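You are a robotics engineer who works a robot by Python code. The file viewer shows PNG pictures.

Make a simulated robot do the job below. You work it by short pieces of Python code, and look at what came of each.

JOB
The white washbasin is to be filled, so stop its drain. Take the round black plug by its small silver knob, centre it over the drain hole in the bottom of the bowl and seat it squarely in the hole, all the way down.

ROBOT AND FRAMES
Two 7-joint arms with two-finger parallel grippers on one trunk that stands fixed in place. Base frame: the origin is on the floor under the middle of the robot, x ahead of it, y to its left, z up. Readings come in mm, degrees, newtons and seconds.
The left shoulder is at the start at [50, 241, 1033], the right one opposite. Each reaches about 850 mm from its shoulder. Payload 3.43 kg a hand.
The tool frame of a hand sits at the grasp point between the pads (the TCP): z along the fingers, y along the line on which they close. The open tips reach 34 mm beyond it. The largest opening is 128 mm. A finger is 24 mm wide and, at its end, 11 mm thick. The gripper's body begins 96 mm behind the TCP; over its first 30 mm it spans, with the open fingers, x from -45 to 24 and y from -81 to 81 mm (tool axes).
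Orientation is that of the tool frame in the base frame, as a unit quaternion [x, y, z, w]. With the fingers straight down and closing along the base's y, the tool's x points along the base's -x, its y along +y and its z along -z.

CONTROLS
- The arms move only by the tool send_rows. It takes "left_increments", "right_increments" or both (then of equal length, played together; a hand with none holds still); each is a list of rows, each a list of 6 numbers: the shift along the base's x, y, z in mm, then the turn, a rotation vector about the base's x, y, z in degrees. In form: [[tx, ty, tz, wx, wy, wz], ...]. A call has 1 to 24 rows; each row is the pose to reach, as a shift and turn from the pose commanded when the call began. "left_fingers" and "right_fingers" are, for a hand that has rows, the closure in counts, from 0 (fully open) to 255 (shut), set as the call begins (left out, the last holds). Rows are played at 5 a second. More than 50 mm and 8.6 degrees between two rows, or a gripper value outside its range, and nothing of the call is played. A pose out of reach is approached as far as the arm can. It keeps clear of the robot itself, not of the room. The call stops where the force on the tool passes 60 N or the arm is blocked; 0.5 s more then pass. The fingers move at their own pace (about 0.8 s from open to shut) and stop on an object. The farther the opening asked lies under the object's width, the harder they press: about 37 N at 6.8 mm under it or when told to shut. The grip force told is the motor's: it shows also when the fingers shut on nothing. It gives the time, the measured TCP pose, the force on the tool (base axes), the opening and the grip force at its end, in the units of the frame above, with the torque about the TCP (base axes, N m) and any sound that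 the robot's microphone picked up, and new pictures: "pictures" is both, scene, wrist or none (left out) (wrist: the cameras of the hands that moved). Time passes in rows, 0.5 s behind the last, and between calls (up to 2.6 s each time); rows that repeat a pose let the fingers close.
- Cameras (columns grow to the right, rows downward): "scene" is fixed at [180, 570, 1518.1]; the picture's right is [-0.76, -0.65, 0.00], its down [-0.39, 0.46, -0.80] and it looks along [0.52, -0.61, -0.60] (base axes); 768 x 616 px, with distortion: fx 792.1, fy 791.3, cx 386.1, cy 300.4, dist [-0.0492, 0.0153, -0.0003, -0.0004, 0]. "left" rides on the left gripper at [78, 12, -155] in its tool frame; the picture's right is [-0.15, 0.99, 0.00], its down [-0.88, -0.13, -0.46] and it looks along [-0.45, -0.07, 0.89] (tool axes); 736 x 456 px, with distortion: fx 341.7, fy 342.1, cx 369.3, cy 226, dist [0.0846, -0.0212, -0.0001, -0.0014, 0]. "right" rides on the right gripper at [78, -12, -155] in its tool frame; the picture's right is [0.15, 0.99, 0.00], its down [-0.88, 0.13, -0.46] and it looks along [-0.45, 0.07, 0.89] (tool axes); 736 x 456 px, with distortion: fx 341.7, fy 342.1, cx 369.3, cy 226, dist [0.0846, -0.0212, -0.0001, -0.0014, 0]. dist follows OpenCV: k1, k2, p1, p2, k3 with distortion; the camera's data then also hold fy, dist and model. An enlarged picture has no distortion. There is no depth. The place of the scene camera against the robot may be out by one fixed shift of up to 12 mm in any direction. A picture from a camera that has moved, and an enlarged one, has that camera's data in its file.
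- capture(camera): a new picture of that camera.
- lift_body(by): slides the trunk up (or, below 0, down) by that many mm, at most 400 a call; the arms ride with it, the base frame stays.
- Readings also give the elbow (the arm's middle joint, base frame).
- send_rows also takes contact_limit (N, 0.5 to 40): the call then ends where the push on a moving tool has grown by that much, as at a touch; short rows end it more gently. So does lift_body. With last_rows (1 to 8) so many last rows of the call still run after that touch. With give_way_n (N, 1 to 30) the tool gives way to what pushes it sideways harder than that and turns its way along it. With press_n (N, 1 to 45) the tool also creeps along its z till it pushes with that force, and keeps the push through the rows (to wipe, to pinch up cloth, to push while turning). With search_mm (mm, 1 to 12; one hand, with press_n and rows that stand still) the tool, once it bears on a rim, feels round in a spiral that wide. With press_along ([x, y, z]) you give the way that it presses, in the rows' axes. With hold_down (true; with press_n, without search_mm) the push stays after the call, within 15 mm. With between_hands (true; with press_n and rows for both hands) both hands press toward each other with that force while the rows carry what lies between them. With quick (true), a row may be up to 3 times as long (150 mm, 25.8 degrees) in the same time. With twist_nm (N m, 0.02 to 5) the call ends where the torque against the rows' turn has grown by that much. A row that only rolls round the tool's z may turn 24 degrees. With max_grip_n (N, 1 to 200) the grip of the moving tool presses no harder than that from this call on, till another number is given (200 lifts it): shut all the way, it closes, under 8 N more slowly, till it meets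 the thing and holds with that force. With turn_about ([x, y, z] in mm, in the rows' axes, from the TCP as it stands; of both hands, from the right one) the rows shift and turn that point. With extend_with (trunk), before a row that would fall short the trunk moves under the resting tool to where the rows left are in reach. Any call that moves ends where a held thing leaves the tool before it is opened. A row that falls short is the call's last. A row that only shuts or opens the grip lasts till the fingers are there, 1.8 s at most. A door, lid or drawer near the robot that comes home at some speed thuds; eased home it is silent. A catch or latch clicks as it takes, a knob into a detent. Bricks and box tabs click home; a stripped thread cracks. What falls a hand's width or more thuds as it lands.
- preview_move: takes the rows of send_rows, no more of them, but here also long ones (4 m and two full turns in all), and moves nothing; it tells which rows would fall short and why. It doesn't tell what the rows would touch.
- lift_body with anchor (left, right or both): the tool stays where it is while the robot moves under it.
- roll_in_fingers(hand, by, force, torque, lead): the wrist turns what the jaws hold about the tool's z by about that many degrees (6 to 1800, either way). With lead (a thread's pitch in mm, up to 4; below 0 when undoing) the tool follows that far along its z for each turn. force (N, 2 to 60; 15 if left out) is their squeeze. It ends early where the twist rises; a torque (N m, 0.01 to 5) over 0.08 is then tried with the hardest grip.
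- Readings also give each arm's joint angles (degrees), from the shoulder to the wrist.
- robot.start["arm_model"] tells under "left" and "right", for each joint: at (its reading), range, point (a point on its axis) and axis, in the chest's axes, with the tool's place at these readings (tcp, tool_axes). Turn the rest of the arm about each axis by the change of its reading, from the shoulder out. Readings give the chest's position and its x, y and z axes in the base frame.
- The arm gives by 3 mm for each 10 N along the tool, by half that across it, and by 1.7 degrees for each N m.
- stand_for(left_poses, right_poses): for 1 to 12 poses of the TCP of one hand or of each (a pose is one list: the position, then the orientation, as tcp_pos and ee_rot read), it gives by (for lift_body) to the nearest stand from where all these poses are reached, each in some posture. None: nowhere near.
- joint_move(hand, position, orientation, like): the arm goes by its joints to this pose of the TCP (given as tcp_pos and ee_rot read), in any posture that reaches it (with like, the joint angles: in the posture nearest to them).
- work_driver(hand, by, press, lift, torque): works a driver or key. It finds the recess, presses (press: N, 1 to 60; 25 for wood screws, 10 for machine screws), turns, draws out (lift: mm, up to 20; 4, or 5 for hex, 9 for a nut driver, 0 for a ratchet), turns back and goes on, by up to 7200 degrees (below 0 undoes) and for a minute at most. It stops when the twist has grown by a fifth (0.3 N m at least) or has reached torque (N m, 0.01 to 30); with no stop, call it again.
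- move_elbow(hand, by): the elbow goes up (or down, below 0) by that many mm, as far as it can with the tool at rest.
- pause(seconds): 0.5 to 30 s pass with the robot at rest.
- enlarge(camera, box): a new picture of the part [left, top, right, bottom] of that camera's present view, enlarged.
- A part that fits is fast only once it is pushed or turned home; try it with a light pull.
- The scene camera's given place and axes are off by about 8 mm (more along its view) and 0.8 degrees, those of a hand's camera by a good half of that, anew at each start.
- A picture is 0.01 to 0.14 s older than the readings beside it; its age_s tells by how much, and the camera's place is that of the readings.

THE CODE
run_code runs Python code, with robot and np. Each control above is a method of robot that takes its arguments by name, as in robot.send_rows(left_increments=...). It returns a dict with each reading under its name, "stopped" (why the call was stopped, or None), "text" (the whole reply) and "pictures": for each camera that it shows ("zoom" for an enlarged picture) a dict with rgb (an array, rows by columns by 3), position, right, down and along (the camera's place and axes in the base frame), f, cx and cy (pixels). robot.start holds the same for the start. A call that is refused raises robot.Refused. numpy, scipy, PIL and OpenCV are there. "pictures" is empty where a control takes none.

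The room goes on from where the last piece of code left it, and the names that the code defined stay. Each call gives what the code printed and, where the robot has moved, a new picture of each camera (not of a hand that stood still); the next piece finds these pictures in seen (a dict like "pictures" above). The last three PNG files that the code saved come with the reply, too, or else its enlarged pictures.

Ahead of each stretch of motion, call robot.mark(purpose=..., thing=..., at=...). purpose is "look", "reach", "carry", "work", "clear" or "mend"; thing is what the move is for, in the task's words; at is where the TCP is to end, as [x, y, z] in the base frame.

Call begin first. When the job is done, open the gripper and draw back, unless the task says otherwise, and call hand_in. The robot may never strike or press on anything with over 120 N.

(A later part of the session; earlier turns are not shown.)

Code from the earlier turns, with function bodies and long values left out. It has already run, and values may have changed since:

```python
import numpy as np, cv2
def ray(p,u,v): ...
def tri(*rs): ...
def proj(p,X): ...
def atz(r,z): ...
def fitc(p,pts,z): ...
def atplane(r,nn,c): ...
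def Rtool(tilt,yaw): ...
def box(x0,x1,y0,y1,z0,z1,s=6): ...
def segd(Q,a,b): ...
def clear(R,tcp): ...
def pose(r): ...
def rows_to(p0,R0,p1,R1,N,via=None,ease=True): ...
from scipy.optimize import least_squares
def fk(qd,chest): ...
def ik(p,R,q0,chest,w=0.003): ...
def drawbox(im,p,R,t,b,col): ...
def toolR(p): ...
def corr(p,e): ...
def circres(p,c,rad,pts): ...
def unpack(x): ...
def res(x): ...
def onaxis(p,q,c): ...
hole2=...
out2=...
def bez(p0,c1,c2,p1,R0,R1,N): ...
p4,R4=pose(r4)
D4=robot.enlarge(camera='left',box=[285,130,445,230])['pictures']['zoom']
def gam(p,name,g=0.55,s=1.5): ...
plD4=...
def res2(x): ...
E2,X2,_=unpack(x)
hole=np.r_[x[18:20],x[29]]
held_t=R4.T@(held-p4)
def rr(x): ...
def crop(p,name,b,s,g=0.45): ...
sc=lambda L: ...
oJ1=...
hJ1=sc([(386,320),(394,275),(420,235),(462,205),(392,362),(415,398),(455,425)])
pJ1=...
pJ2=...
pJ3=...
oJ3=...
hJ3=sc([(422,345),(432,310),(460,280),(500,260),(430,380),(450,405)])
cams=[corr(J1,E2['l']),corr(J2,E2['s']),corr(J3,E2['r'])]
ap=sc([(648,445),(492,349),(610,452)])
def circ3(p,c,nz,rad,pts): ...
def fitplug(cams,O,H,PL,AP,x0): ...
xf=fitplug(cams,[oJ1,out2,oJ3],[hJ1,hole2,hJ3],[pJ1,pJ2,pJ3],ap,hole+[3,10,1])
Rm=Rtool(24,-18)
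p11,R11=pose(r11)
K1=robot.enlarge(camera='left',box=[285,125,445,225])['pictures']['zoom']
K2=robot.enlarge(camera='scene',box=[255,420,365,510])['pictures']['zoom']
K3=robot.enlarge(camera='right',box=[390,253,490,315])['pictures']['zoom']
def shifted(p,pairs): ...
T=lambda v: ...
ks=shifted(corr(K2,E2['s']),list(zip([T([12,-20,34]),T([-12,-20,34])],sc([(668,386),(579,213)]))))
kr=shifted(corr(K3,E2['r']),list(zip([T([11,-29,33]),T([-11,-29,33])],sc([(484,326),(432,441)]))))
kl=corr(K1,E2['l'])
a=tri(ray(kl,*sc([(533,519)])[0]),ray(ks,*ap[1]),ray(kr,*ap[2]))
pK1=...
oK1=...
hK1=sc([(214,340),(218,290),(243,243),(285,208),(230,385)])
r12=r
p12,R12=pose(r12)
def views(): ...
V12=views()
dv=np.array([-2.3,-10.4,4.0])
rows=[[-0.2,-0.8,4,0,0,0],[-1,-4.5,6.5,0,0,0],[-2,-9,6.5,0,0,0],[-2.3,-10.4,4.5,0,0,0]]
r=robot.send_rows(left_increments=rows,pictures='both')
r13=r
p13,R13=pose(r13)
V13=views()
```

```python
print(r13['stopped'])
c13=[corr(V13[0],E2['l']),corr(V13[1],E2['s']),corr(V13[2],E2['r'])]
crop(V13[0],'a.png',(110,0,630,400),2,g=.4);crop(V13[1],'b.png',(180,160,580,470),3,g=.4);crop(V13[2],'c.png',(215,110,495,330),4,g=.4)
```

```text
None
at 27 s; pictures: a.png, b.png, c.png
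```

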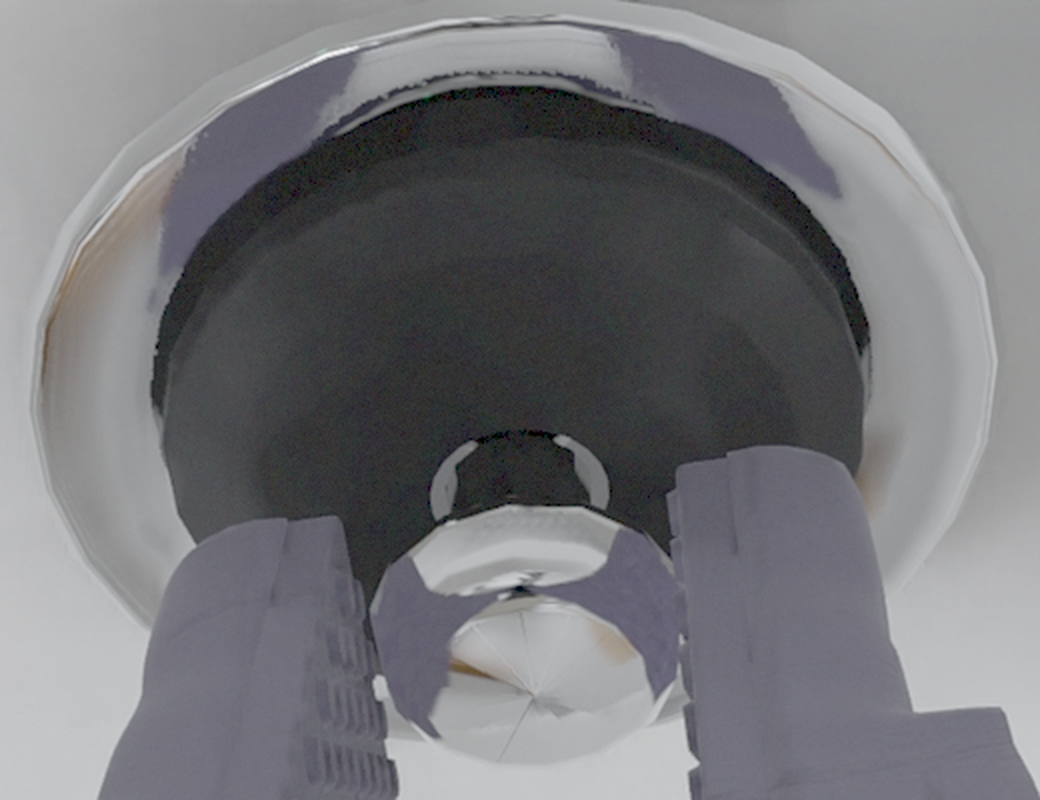

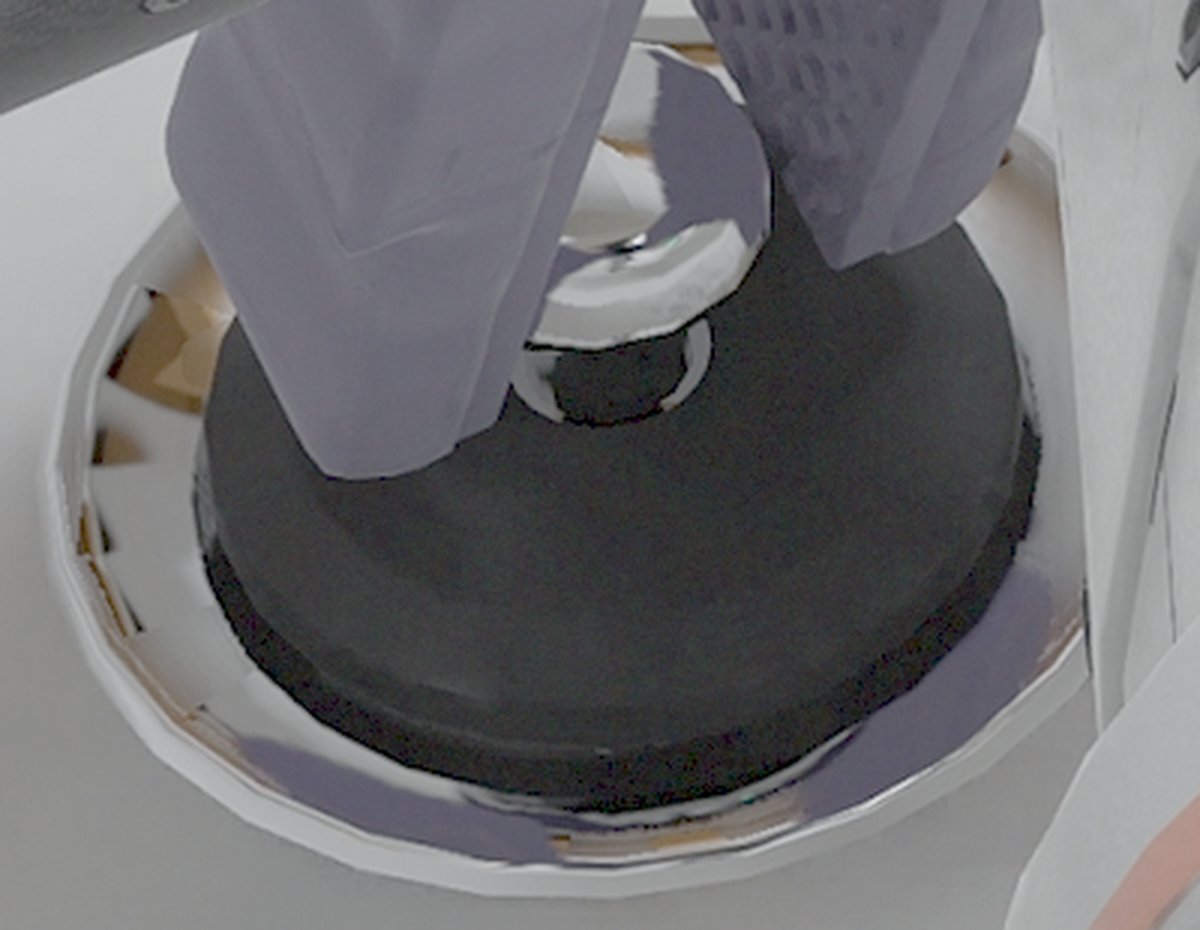

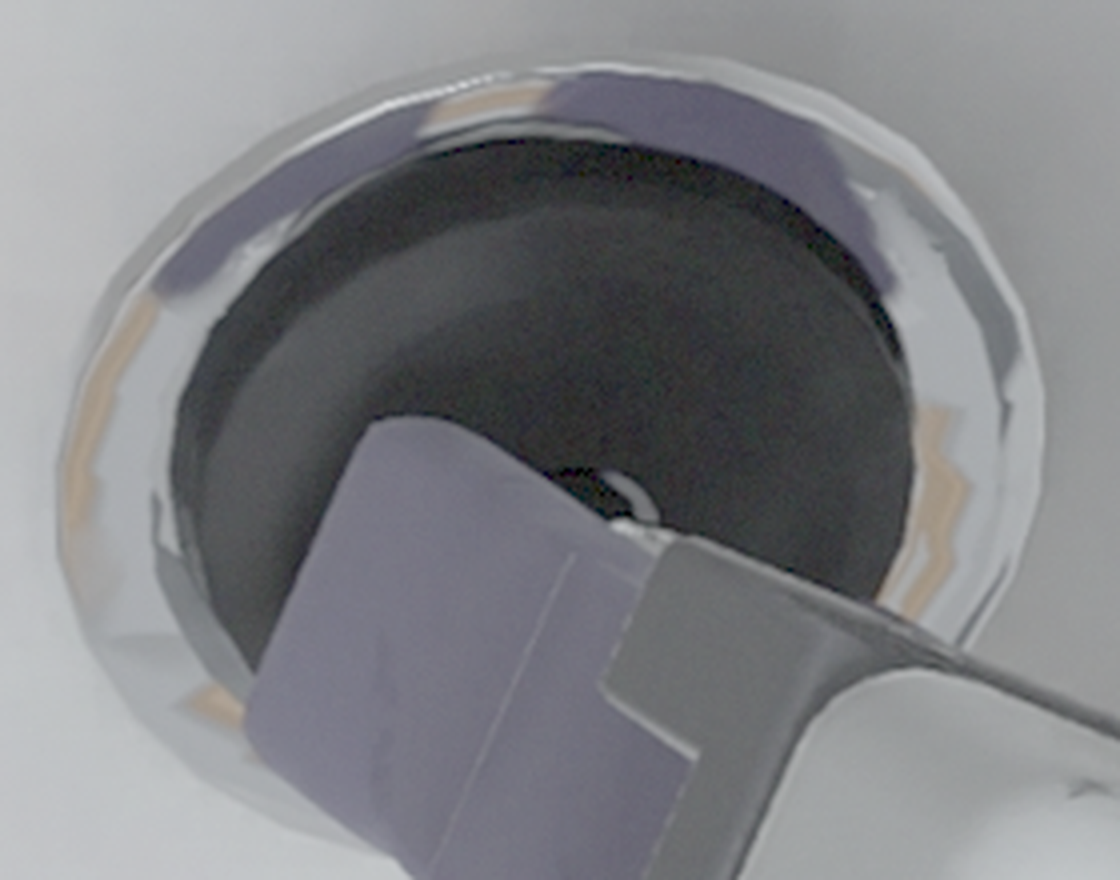

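```python
def uc(L,o,s):return [((a+.5)/s-.5+o[0],(b+.5)/s-.5+o[1]) for a,b in L]
pa=uc([(162,420),(168,355),(200,290),(255,228),(330,178),(420,147),(520,136),(620,145),(715,178),(790,225),(843,295),(862,365),(862,440),(172,505),(192,542)],(110,0),2)
oa=uc([(40,400),(45,320),(78,245),(135,175),(215,115),(320,57),(430,25),(555,18),(690,38),(800,80),(890,150),(960,245),(988,350),(975,450),(50,490),(90,570)],(110,0),2)
pb=uc([(205,440),(215,365),(235,318),(213,540),(260,625),(345,692),(450,738),(570,755),(700,738),(820,690),(920,620),(990,530),(1022,430),(1008,310),(960,225)],(180,160),3)
pc=uc([(186,510),(200,420),(255,320),(350,245),(460,195),(580,175),(700,190),(810,255),(880,335),(915,430),(908,525),(880,595),(205,610),(245,680)],(215,110),4)
def fitplug(cams,O,H,PL,AP,x0):
    def f(x):
        c=x[:3];nz=np.array([x[3],x[4],1]);nz/=np.linalg.norm(nz);o=[]
        for i,p in enumerate(cams):
            p=corr(p,np.r_[x[9+2*i:11+2*i],0,0,0,0])
            o+=list(circres(p,np.r_[hole[:2],x[5]],x[6],O[i]))+list(circres(p,hole,18.9,H[i]))+list(circ3(p,c,nz,x[7],PL[i]))
            if AP[i] is not None:o+=list(2*(proj(p,c+nz*x[8])-AP[i]))
        o+=[(x[8]-25.4)/.05,(x[5]-790.83)/.1,(x[7]-24.3)/.05]
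        return np.array(o)
    s=least_squares(f,np.r_[x0,0,0,791,33,24.4,24.2,np.zeros(2*len(cams))])
    print('plug-hole',s.x[:3]-hole,'tilt deg',np.degrees(s.x[3:5]),s.x[5:],'rms',s.fun.std());return s.x
x13=fitplug(c13,[oa,out2,oJ3],[[],hole2,hJ3],[pa,pb,pc],[uc([(534,694)],(110,0),2)[0],None,None],hole+[0,0,2])
# height change of the knob in the hand camera, against the gripped state
for V,q,pp in ((V12[0],sc([(567,553)])[0],p12),(V13[0],sc([(565,520)])[0],p13)):
    print([atz(ray(corr(V,E2['l']),*q),z)-np.r_[pp[:2],0] for z in (817,818,819,820)])
```

```text
plug-hole [ 0.03 -0.1   1.71] tilt deg [-1.57  0.68] [790.84  32.84  24.36  25.4    0.17  -0.24   0.09   0.05   0.1    0.01] rms 1.2442699282145717
[array([ 12.31,  -4.61, 817.  ]), array([ 11.32,  -4.18, 818.  ]), array([ 10.32,  -3.75, 819.  ]), array([  9.32,  -3.32, 820.  ])]
[array([ 10.51,  -2.58, 817.  ]), array([  9.54,  -2.16, 818.  ]), array([  8.57,  -1.74, 819.  ]), array([  7.61,  -1.32, 820.  ])]
at 27 s; pictures: none, as the robot has not moved
```

```python
robot.mark(purpose='mend',thing='silver knob of the black plug',at=[float(v) for v in p13+[0,0,-4.8]])
r=robot.send_rows(left_increments=[[0,0,-0.3,0,0,0],[0,0,-2.2,0,0,0],[0,0,-4.8,0,0,0]],left_fingers=200)
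print(r['left_tcp_pos'],r['left_width'],r['left_wrist_force'],Rm.T@(np.array(r['left_tcp_pos'])-p13))
e=float(Rm[:,1]@(np.array(r['left_tcp_pos'])-p13));dv=-e*Rm[:,1]
r=robot.send_rows(left_increments=[[float(dv[0]),float(dv[1]),0,0,0,0]]*3,left_fingers=255,pictures='both')
print(r['text']);r14=r;p14,R14=pose(r14)
V14=views()
```

```text
[663.3, 140.6, 838.6] 27.3 [-0.7, 0.3, -0.1] [ 1.99 -0.29  4.7 ]
time: 29.3
left_tcp_pos: [664.2, 141.7, 838.1]
left_ee_rot: [0.155, 0.966, -0.032, 0.206]
left_wrist_force: [0.5, -0.8, 0.6]
left_mean force: [-0.26, -0.55, 0.38]
left_moment: [0.0, -0.01, -0.01]
left_width: 19.1
left_grasp_force: 36.7
left_joint angles: [100.6, 24.9, -105.0, 68.2, -87.7, 62.0, -153.7]
left_elbow: [337.0, 353.7, 1081.0]
right_tcp_pos: [370.3, -48.1, 1181.5]
right_ee_rot: [0.001, 1.0, 0.0, 0.0]
right_wrist_force: [0.3, 0.1, -0.1]
right_mean force: [0.25, -0.13, -0.09]
right_moment: [-0.02, 0.01, -0.01]
right_width: 127.9
right_grasp_force: 0.0
right_joint angles: [142.4, 10.8, -93.7, 65.1, -43.1, 115.2, -116.4]
right_elbow: [238.1, -279.5, 1277.3]
left joints allow a turn about the tool's z of: [10.0, -330.0]
trunk travel left (down, up): [-205.0, 196.0]
chest position: [-0.5, 1.0, 1033.3]
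chest axes: [[1.0, 0.0, 0.0], [0.0, 1.0, 0.0], [0.0, 0.0, 1.0]]
at 29 s; pictures: scene, left, a.png, b.png, c.png
```

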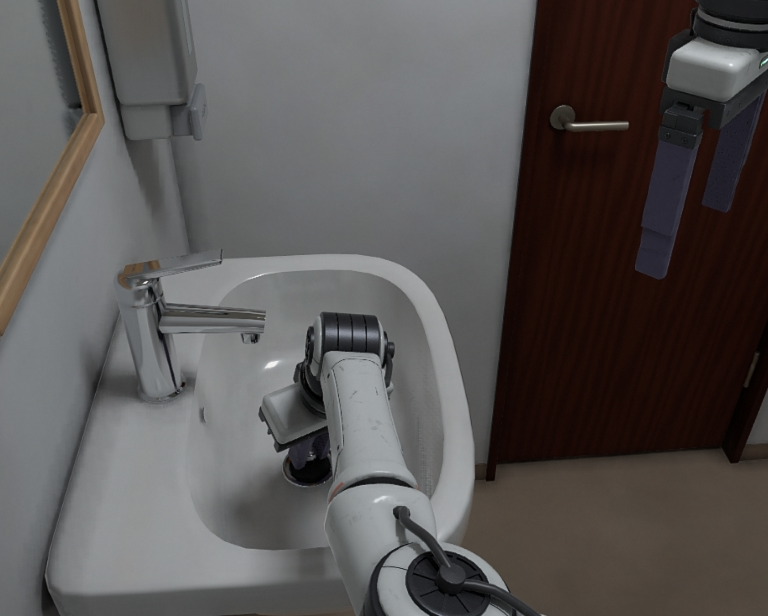

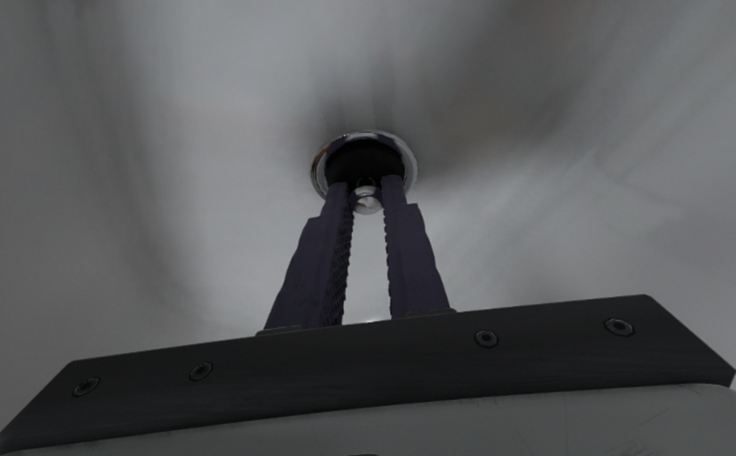

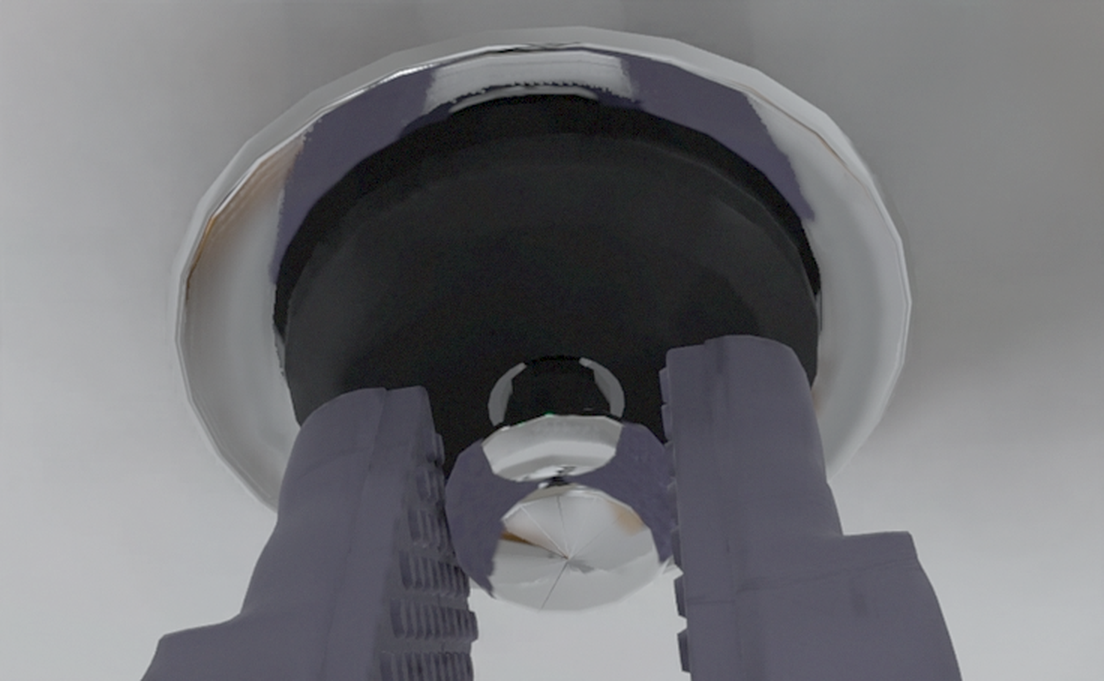

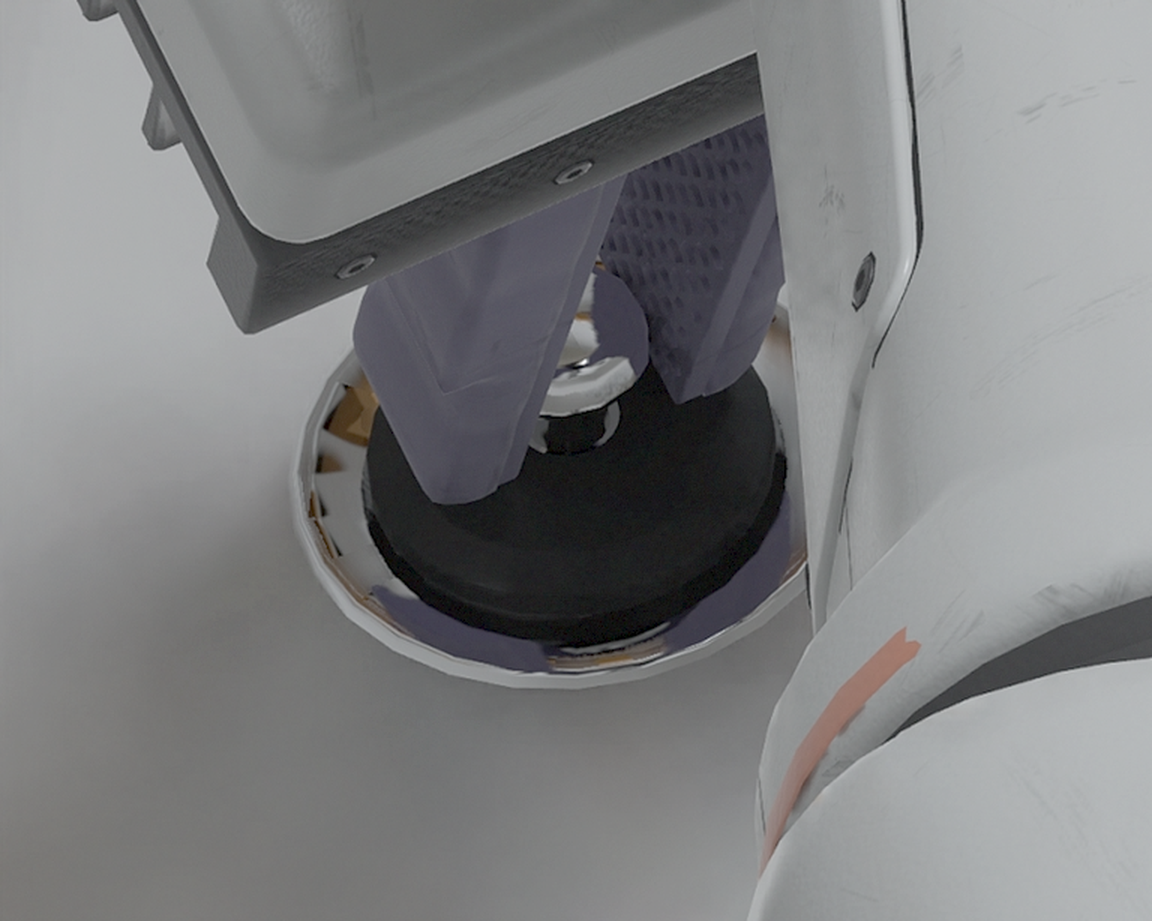

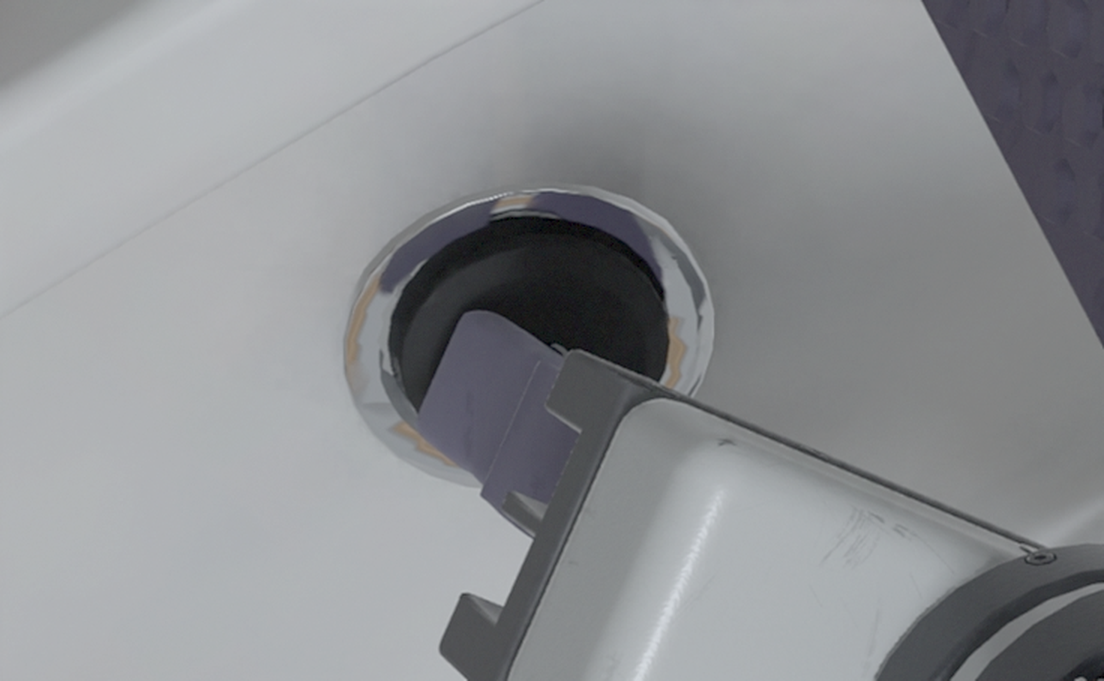

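```python
robot.mark(purpose='work',thing='black plug, pressed home in the drain hole',at=[float(v) for v in p14+[-.2,-.5,-.5]])
r=robot.send_rows(left_increments=[[-0.2,-0.5,0,0,0,0]]*7,left_fingers=255,press_n=28,press_along=[0,0,-1],pictures='both')
print(r['text']);r15=r;p15,R15=pose(r15)
kt=np.array([2,0,27.5]);print(p15+R15@kt-p14-R14@kt)
V15=views()
```

```text
time: 30.9
left_tcp_pos: [663.7, 141.6, 837.7]
left_ee_rot: [0.153, 0.963, -0.031, 0.219]
left_wrist_force: [-5.8, 4.4, 27.7]
left_mean force: [-4.18, 3.33, 22.53]
left_moment: [0.16, -0.04, -0.02]
left_width: 19.1
left_grasp_force: 36.6
left_joint angles: [100.2, 25.3, -105.2, 69.2, -89.1, 60.7, -152.5]
left_elbow: [334.1, 353.4, 1078.0]
right_tcp_pos: [366.0, -47.8, 1182.1]
right_ee_rot: [0.0, 1.0, 0.0, 0.001]
right_wrist_force: [0.0, 0.2, 0.9]
right_mean force: [0.19, 0.26, 0.14]
right_moment: [0.03, 0.01, 0.02]
right_width: 127.9
right_grasp_force: 0.1
right_joint angles: [142.4, 10.9, -93.8, 65.2, -43.1, 115.1, -116.4]
right_elbow: [238.1, -279.5, 1277.3]
left joints allow a turn about the tool's z of: [20.0, -320.0]
trunk travel left (down, up): [-205.0, 196.0]
chest position: [-3.3, -1.1, 1032.6]
chest axes: [[1.0, 0.0, 0.0036], [0.0, 1.0, 0.0003], [-0.0036, -0.0003, 1.0]]
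[ 0.2  -0.14 -0.14]
at 31 s; pictures: scene, right, a.png, b.png, c.png
```

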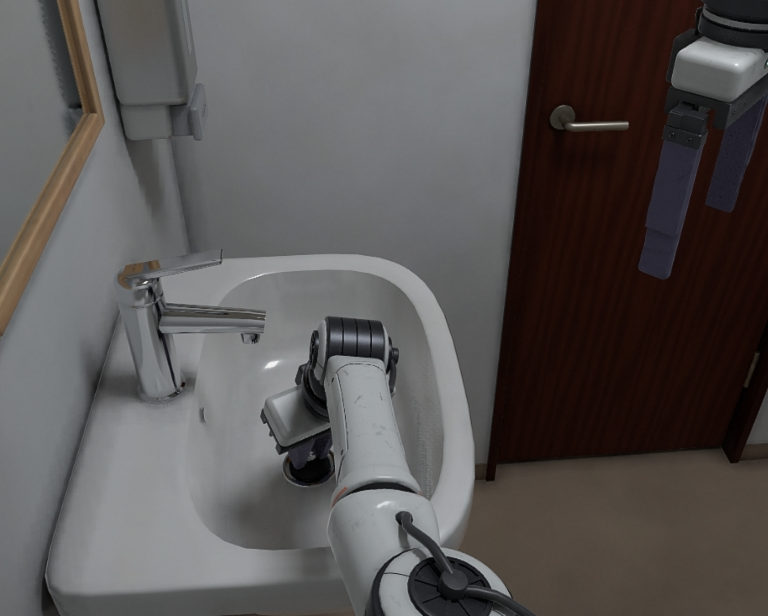

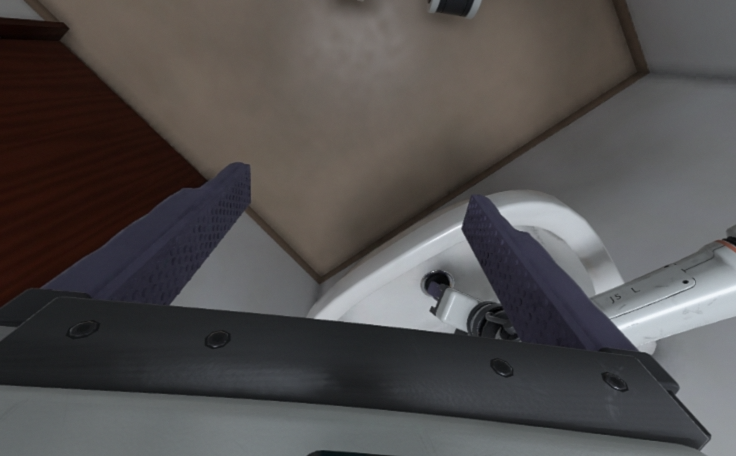

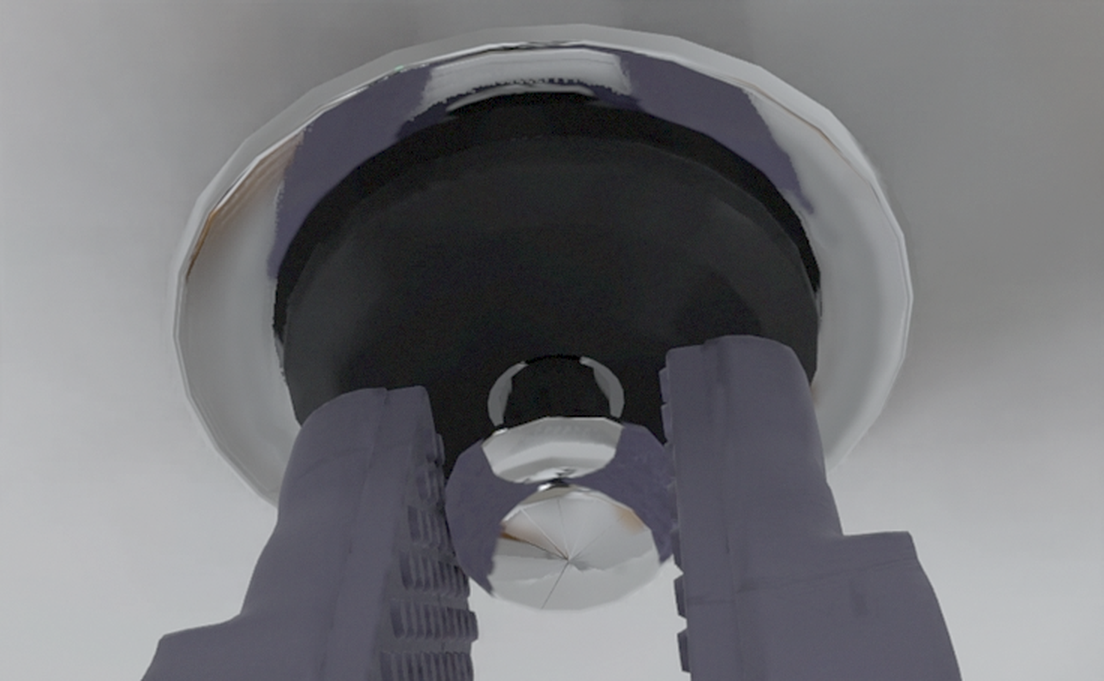

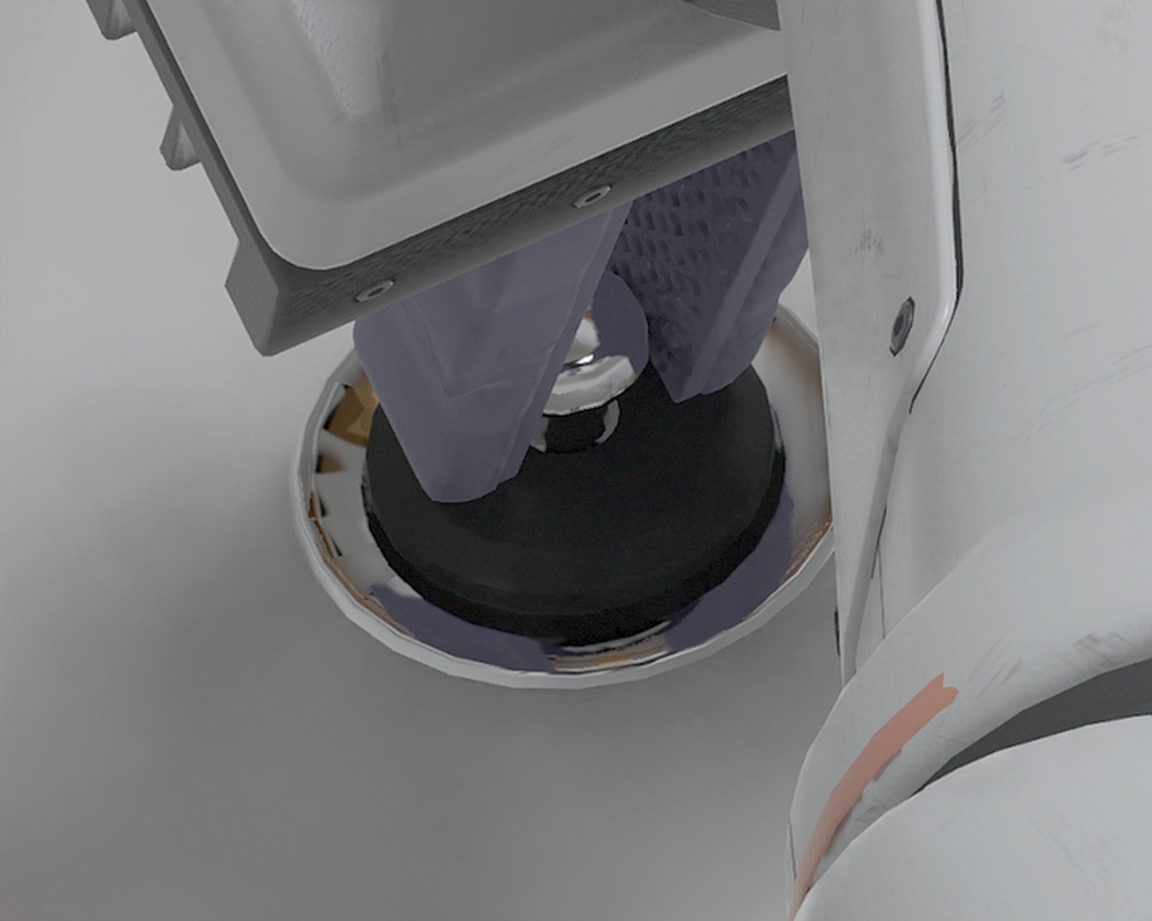

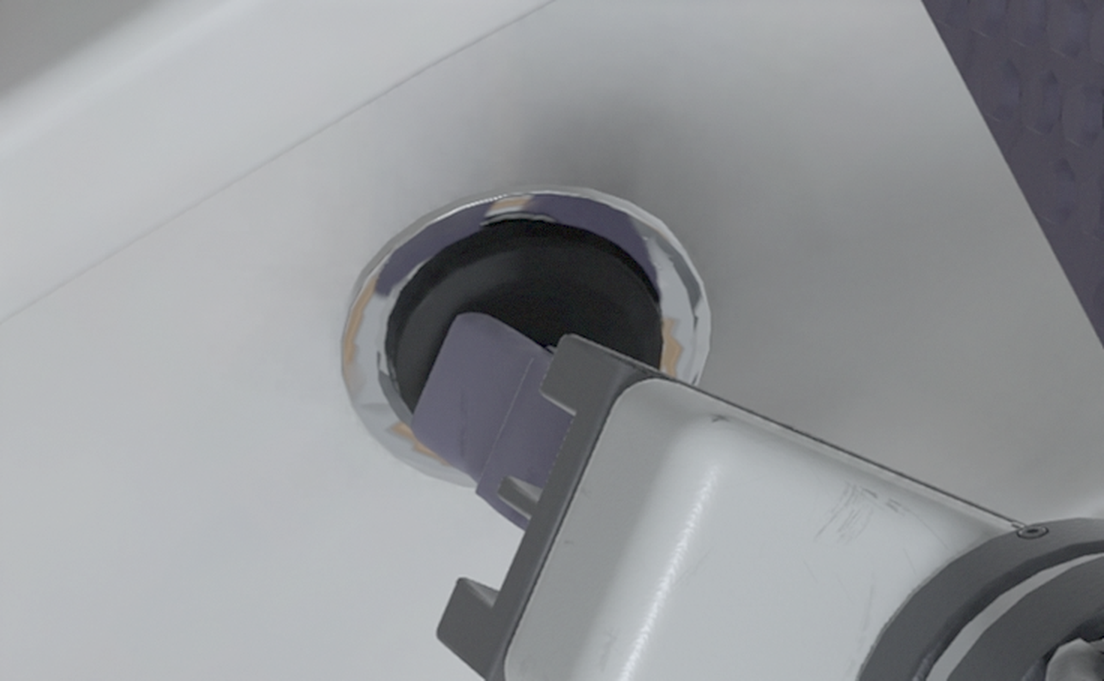

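```python
robot.mark(purpose='clear',thing='black plug',at=[float(v) for v in p14])
F=27.7;step=10.0
for k in range(4):
    r=robot.send_rows(left_increments=[[0,0,step*.5,0,0,0],[0,0,step,0,0,0]],left_fingers=255)
    F2_=r['left_wrist_force'][2];print(step,r['left_tcp_pos'],r['left_wrist_force'],r['left_width'],r['left_grasp_force'])
    if F2_<2.0:break
    kst=np.clip((F-F2_)/step,1.4,3.3);F=F2_;step=float((F-0.7)/kst)
r16=r;p16,R16=pose(r16)
V16=views()
```

```text
10.0 [664.2, 141.4, 837.9] [-3.9, 2.2, 14.6] 19.1 37.2
9.928571428571429 [664.2, 140.4, 840.0] [0.4, 0.3, 1.4] 19.1 37.5
at 32 s; pictures: scene, right, a.png, b.png, c.png
```

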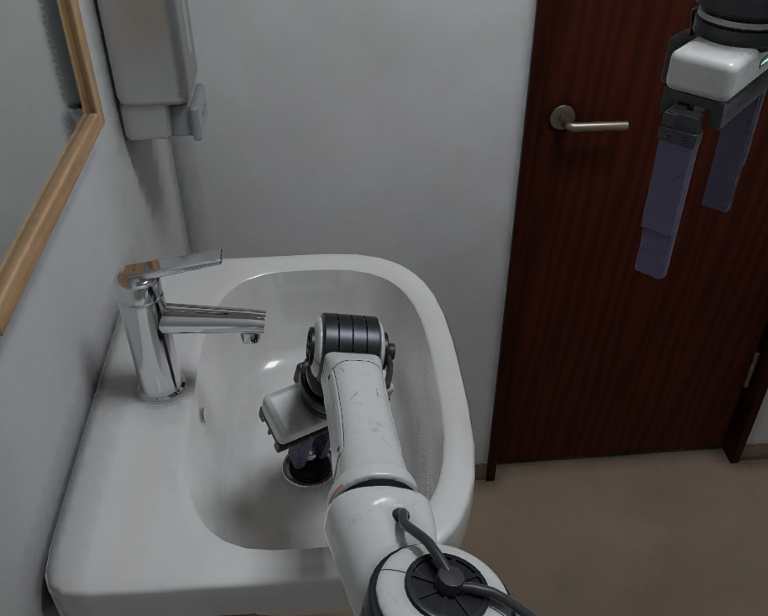

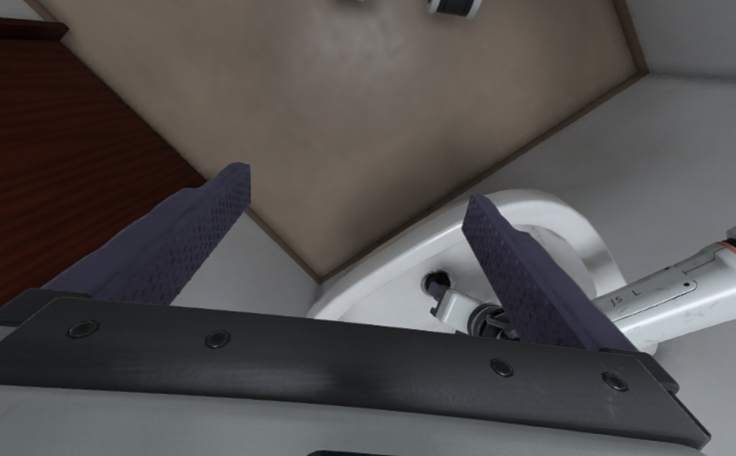

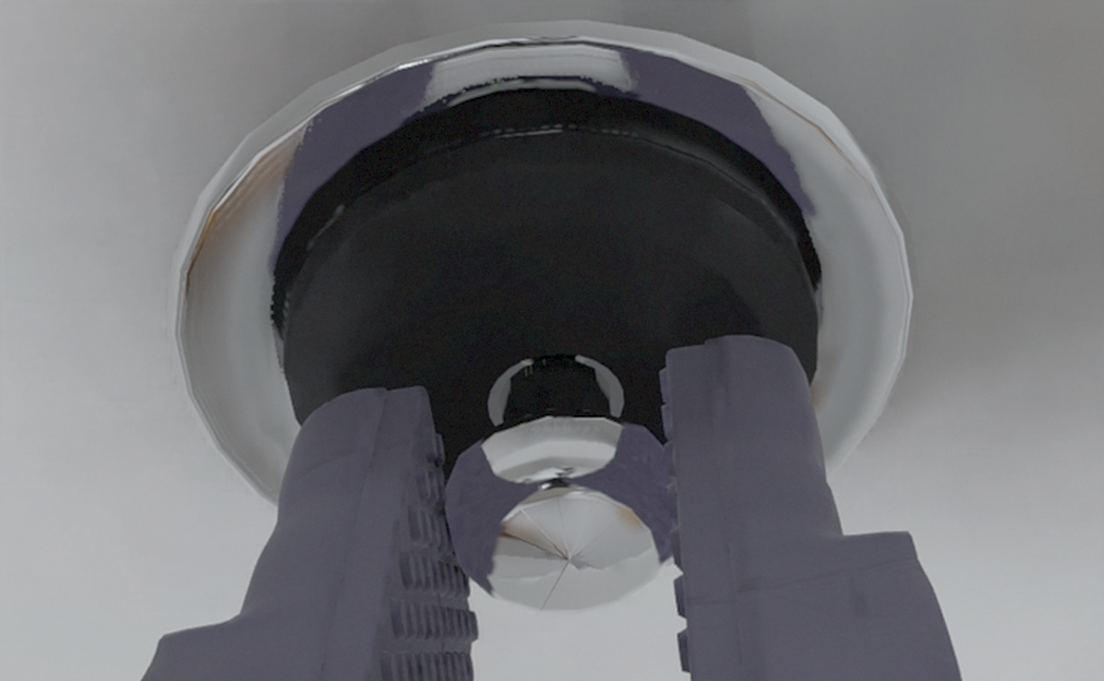

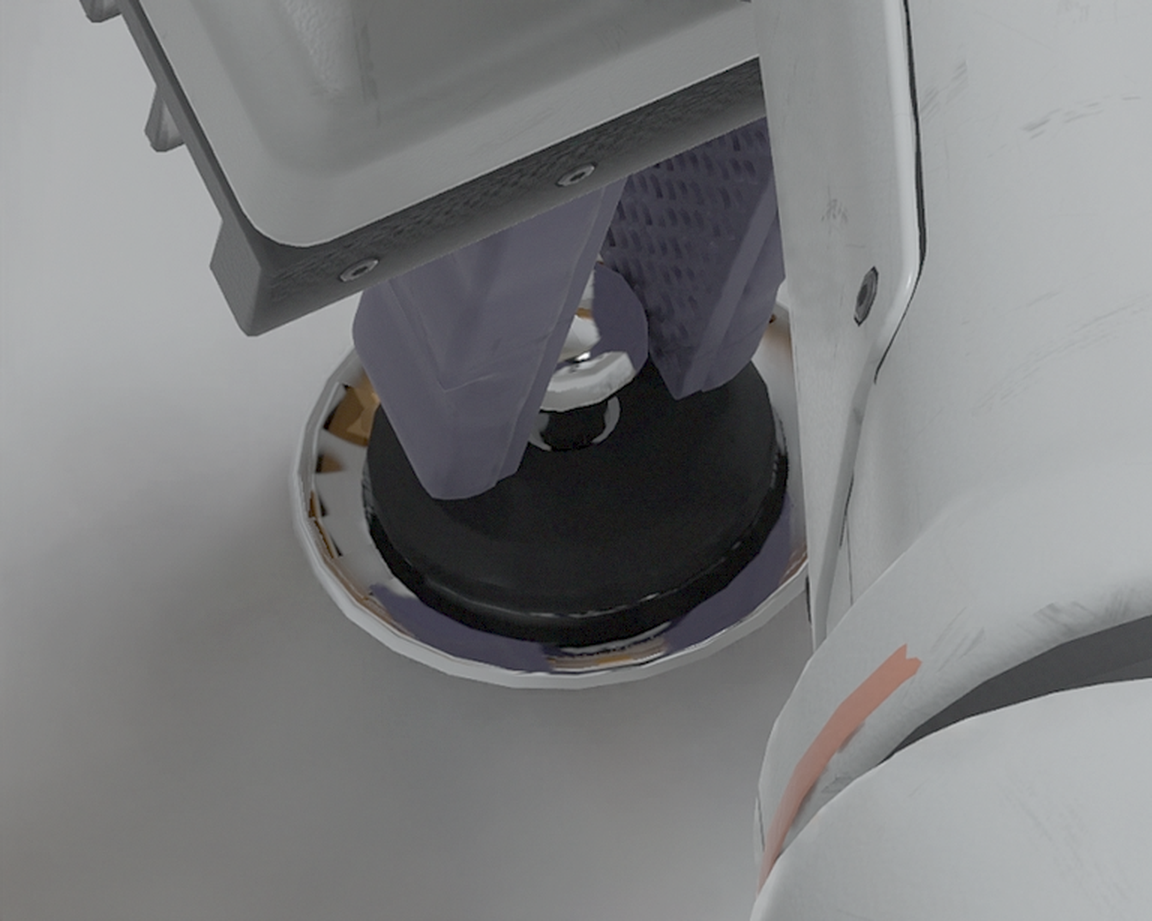

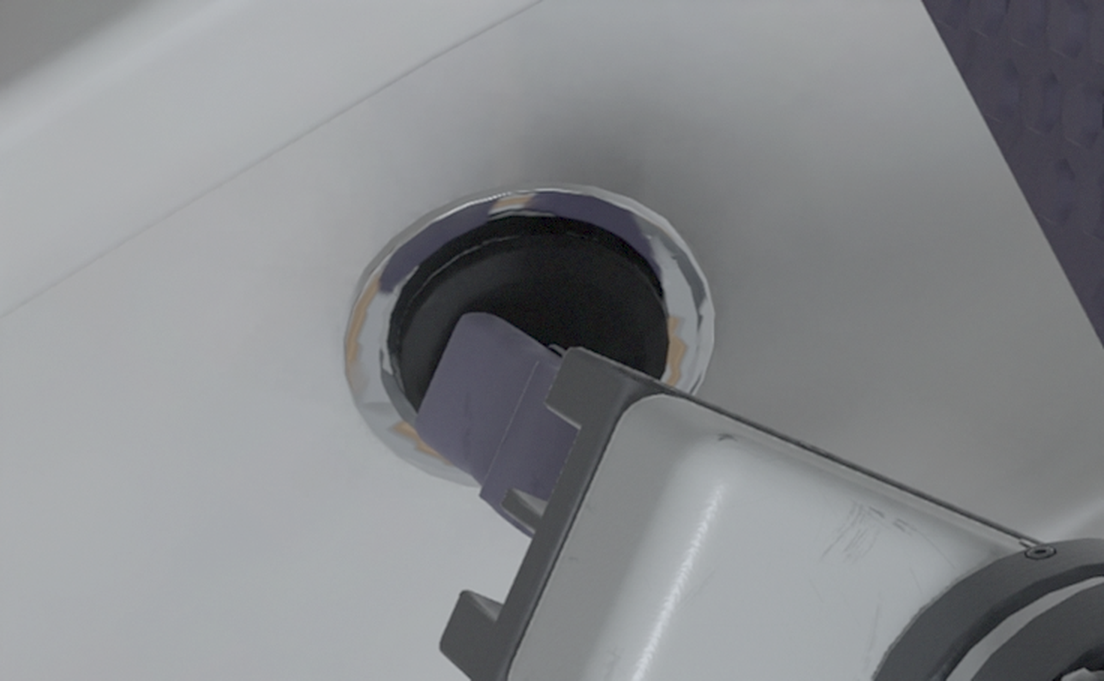

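```python
robot.mark(purpose='clear',thing='black plug',at=[float(v) for v in p16+[0,0,-.8]])
r=robot.send_rows(left_increments=[[0,0,-0.8,0,0,0]]*2,left_fingers=150,pictures='both')
print(r['text']);r17=r;p17,R17=pose(r17)
V17=views()
```

```text
time: 33.2
left_tcp_pos: [664.2, 140.5, 837.1]
left_ee_rot: [0.154, 0.966, -0.033, 0.206]
left_wrist_force: [0.6, 0.4, -0.5]
left_moment: [0.01, -0.02, 0.01]
left_width: 53.1
left_grasp_force: 0.1
left_joint angles: [100.3, 24.9, -104.7, 68.1, -87.9, 62.2, -153.6]
left_elbow: [337.4, 353.5, 1080.6]
right_tcp_pos: [369.8, -48.6, 1181.7]
right_ee_rot: [0.0, 1.0, 0.0, 0.0]
right_wrist_force: [0.1, -1.2, -0.4]
right_moment: [-0.04, 0.0, 0.0]
right_width: 127.9
right_grasp_force: 0.0
right_joint angles: [142.4, 10.8, -93.7, 65.0, -43.1, 115.2, -116.5]
right_elbow: [239.0, -280.5, 1278.3]
left joints allow a turn about the tool's z of: [10.0, -330.0]
trunk travel left (down, up): [-205.0, 196.0]
chest position: [0.4, -0.8, 1033.0]
chest axes: [[1.0, 0.0, 0.0], [0.0, 1.0, 0.0], [0.0, 0.0, 1.0]]
at 33 s; pictures: scene, left, a.png, b.png, c.png
```

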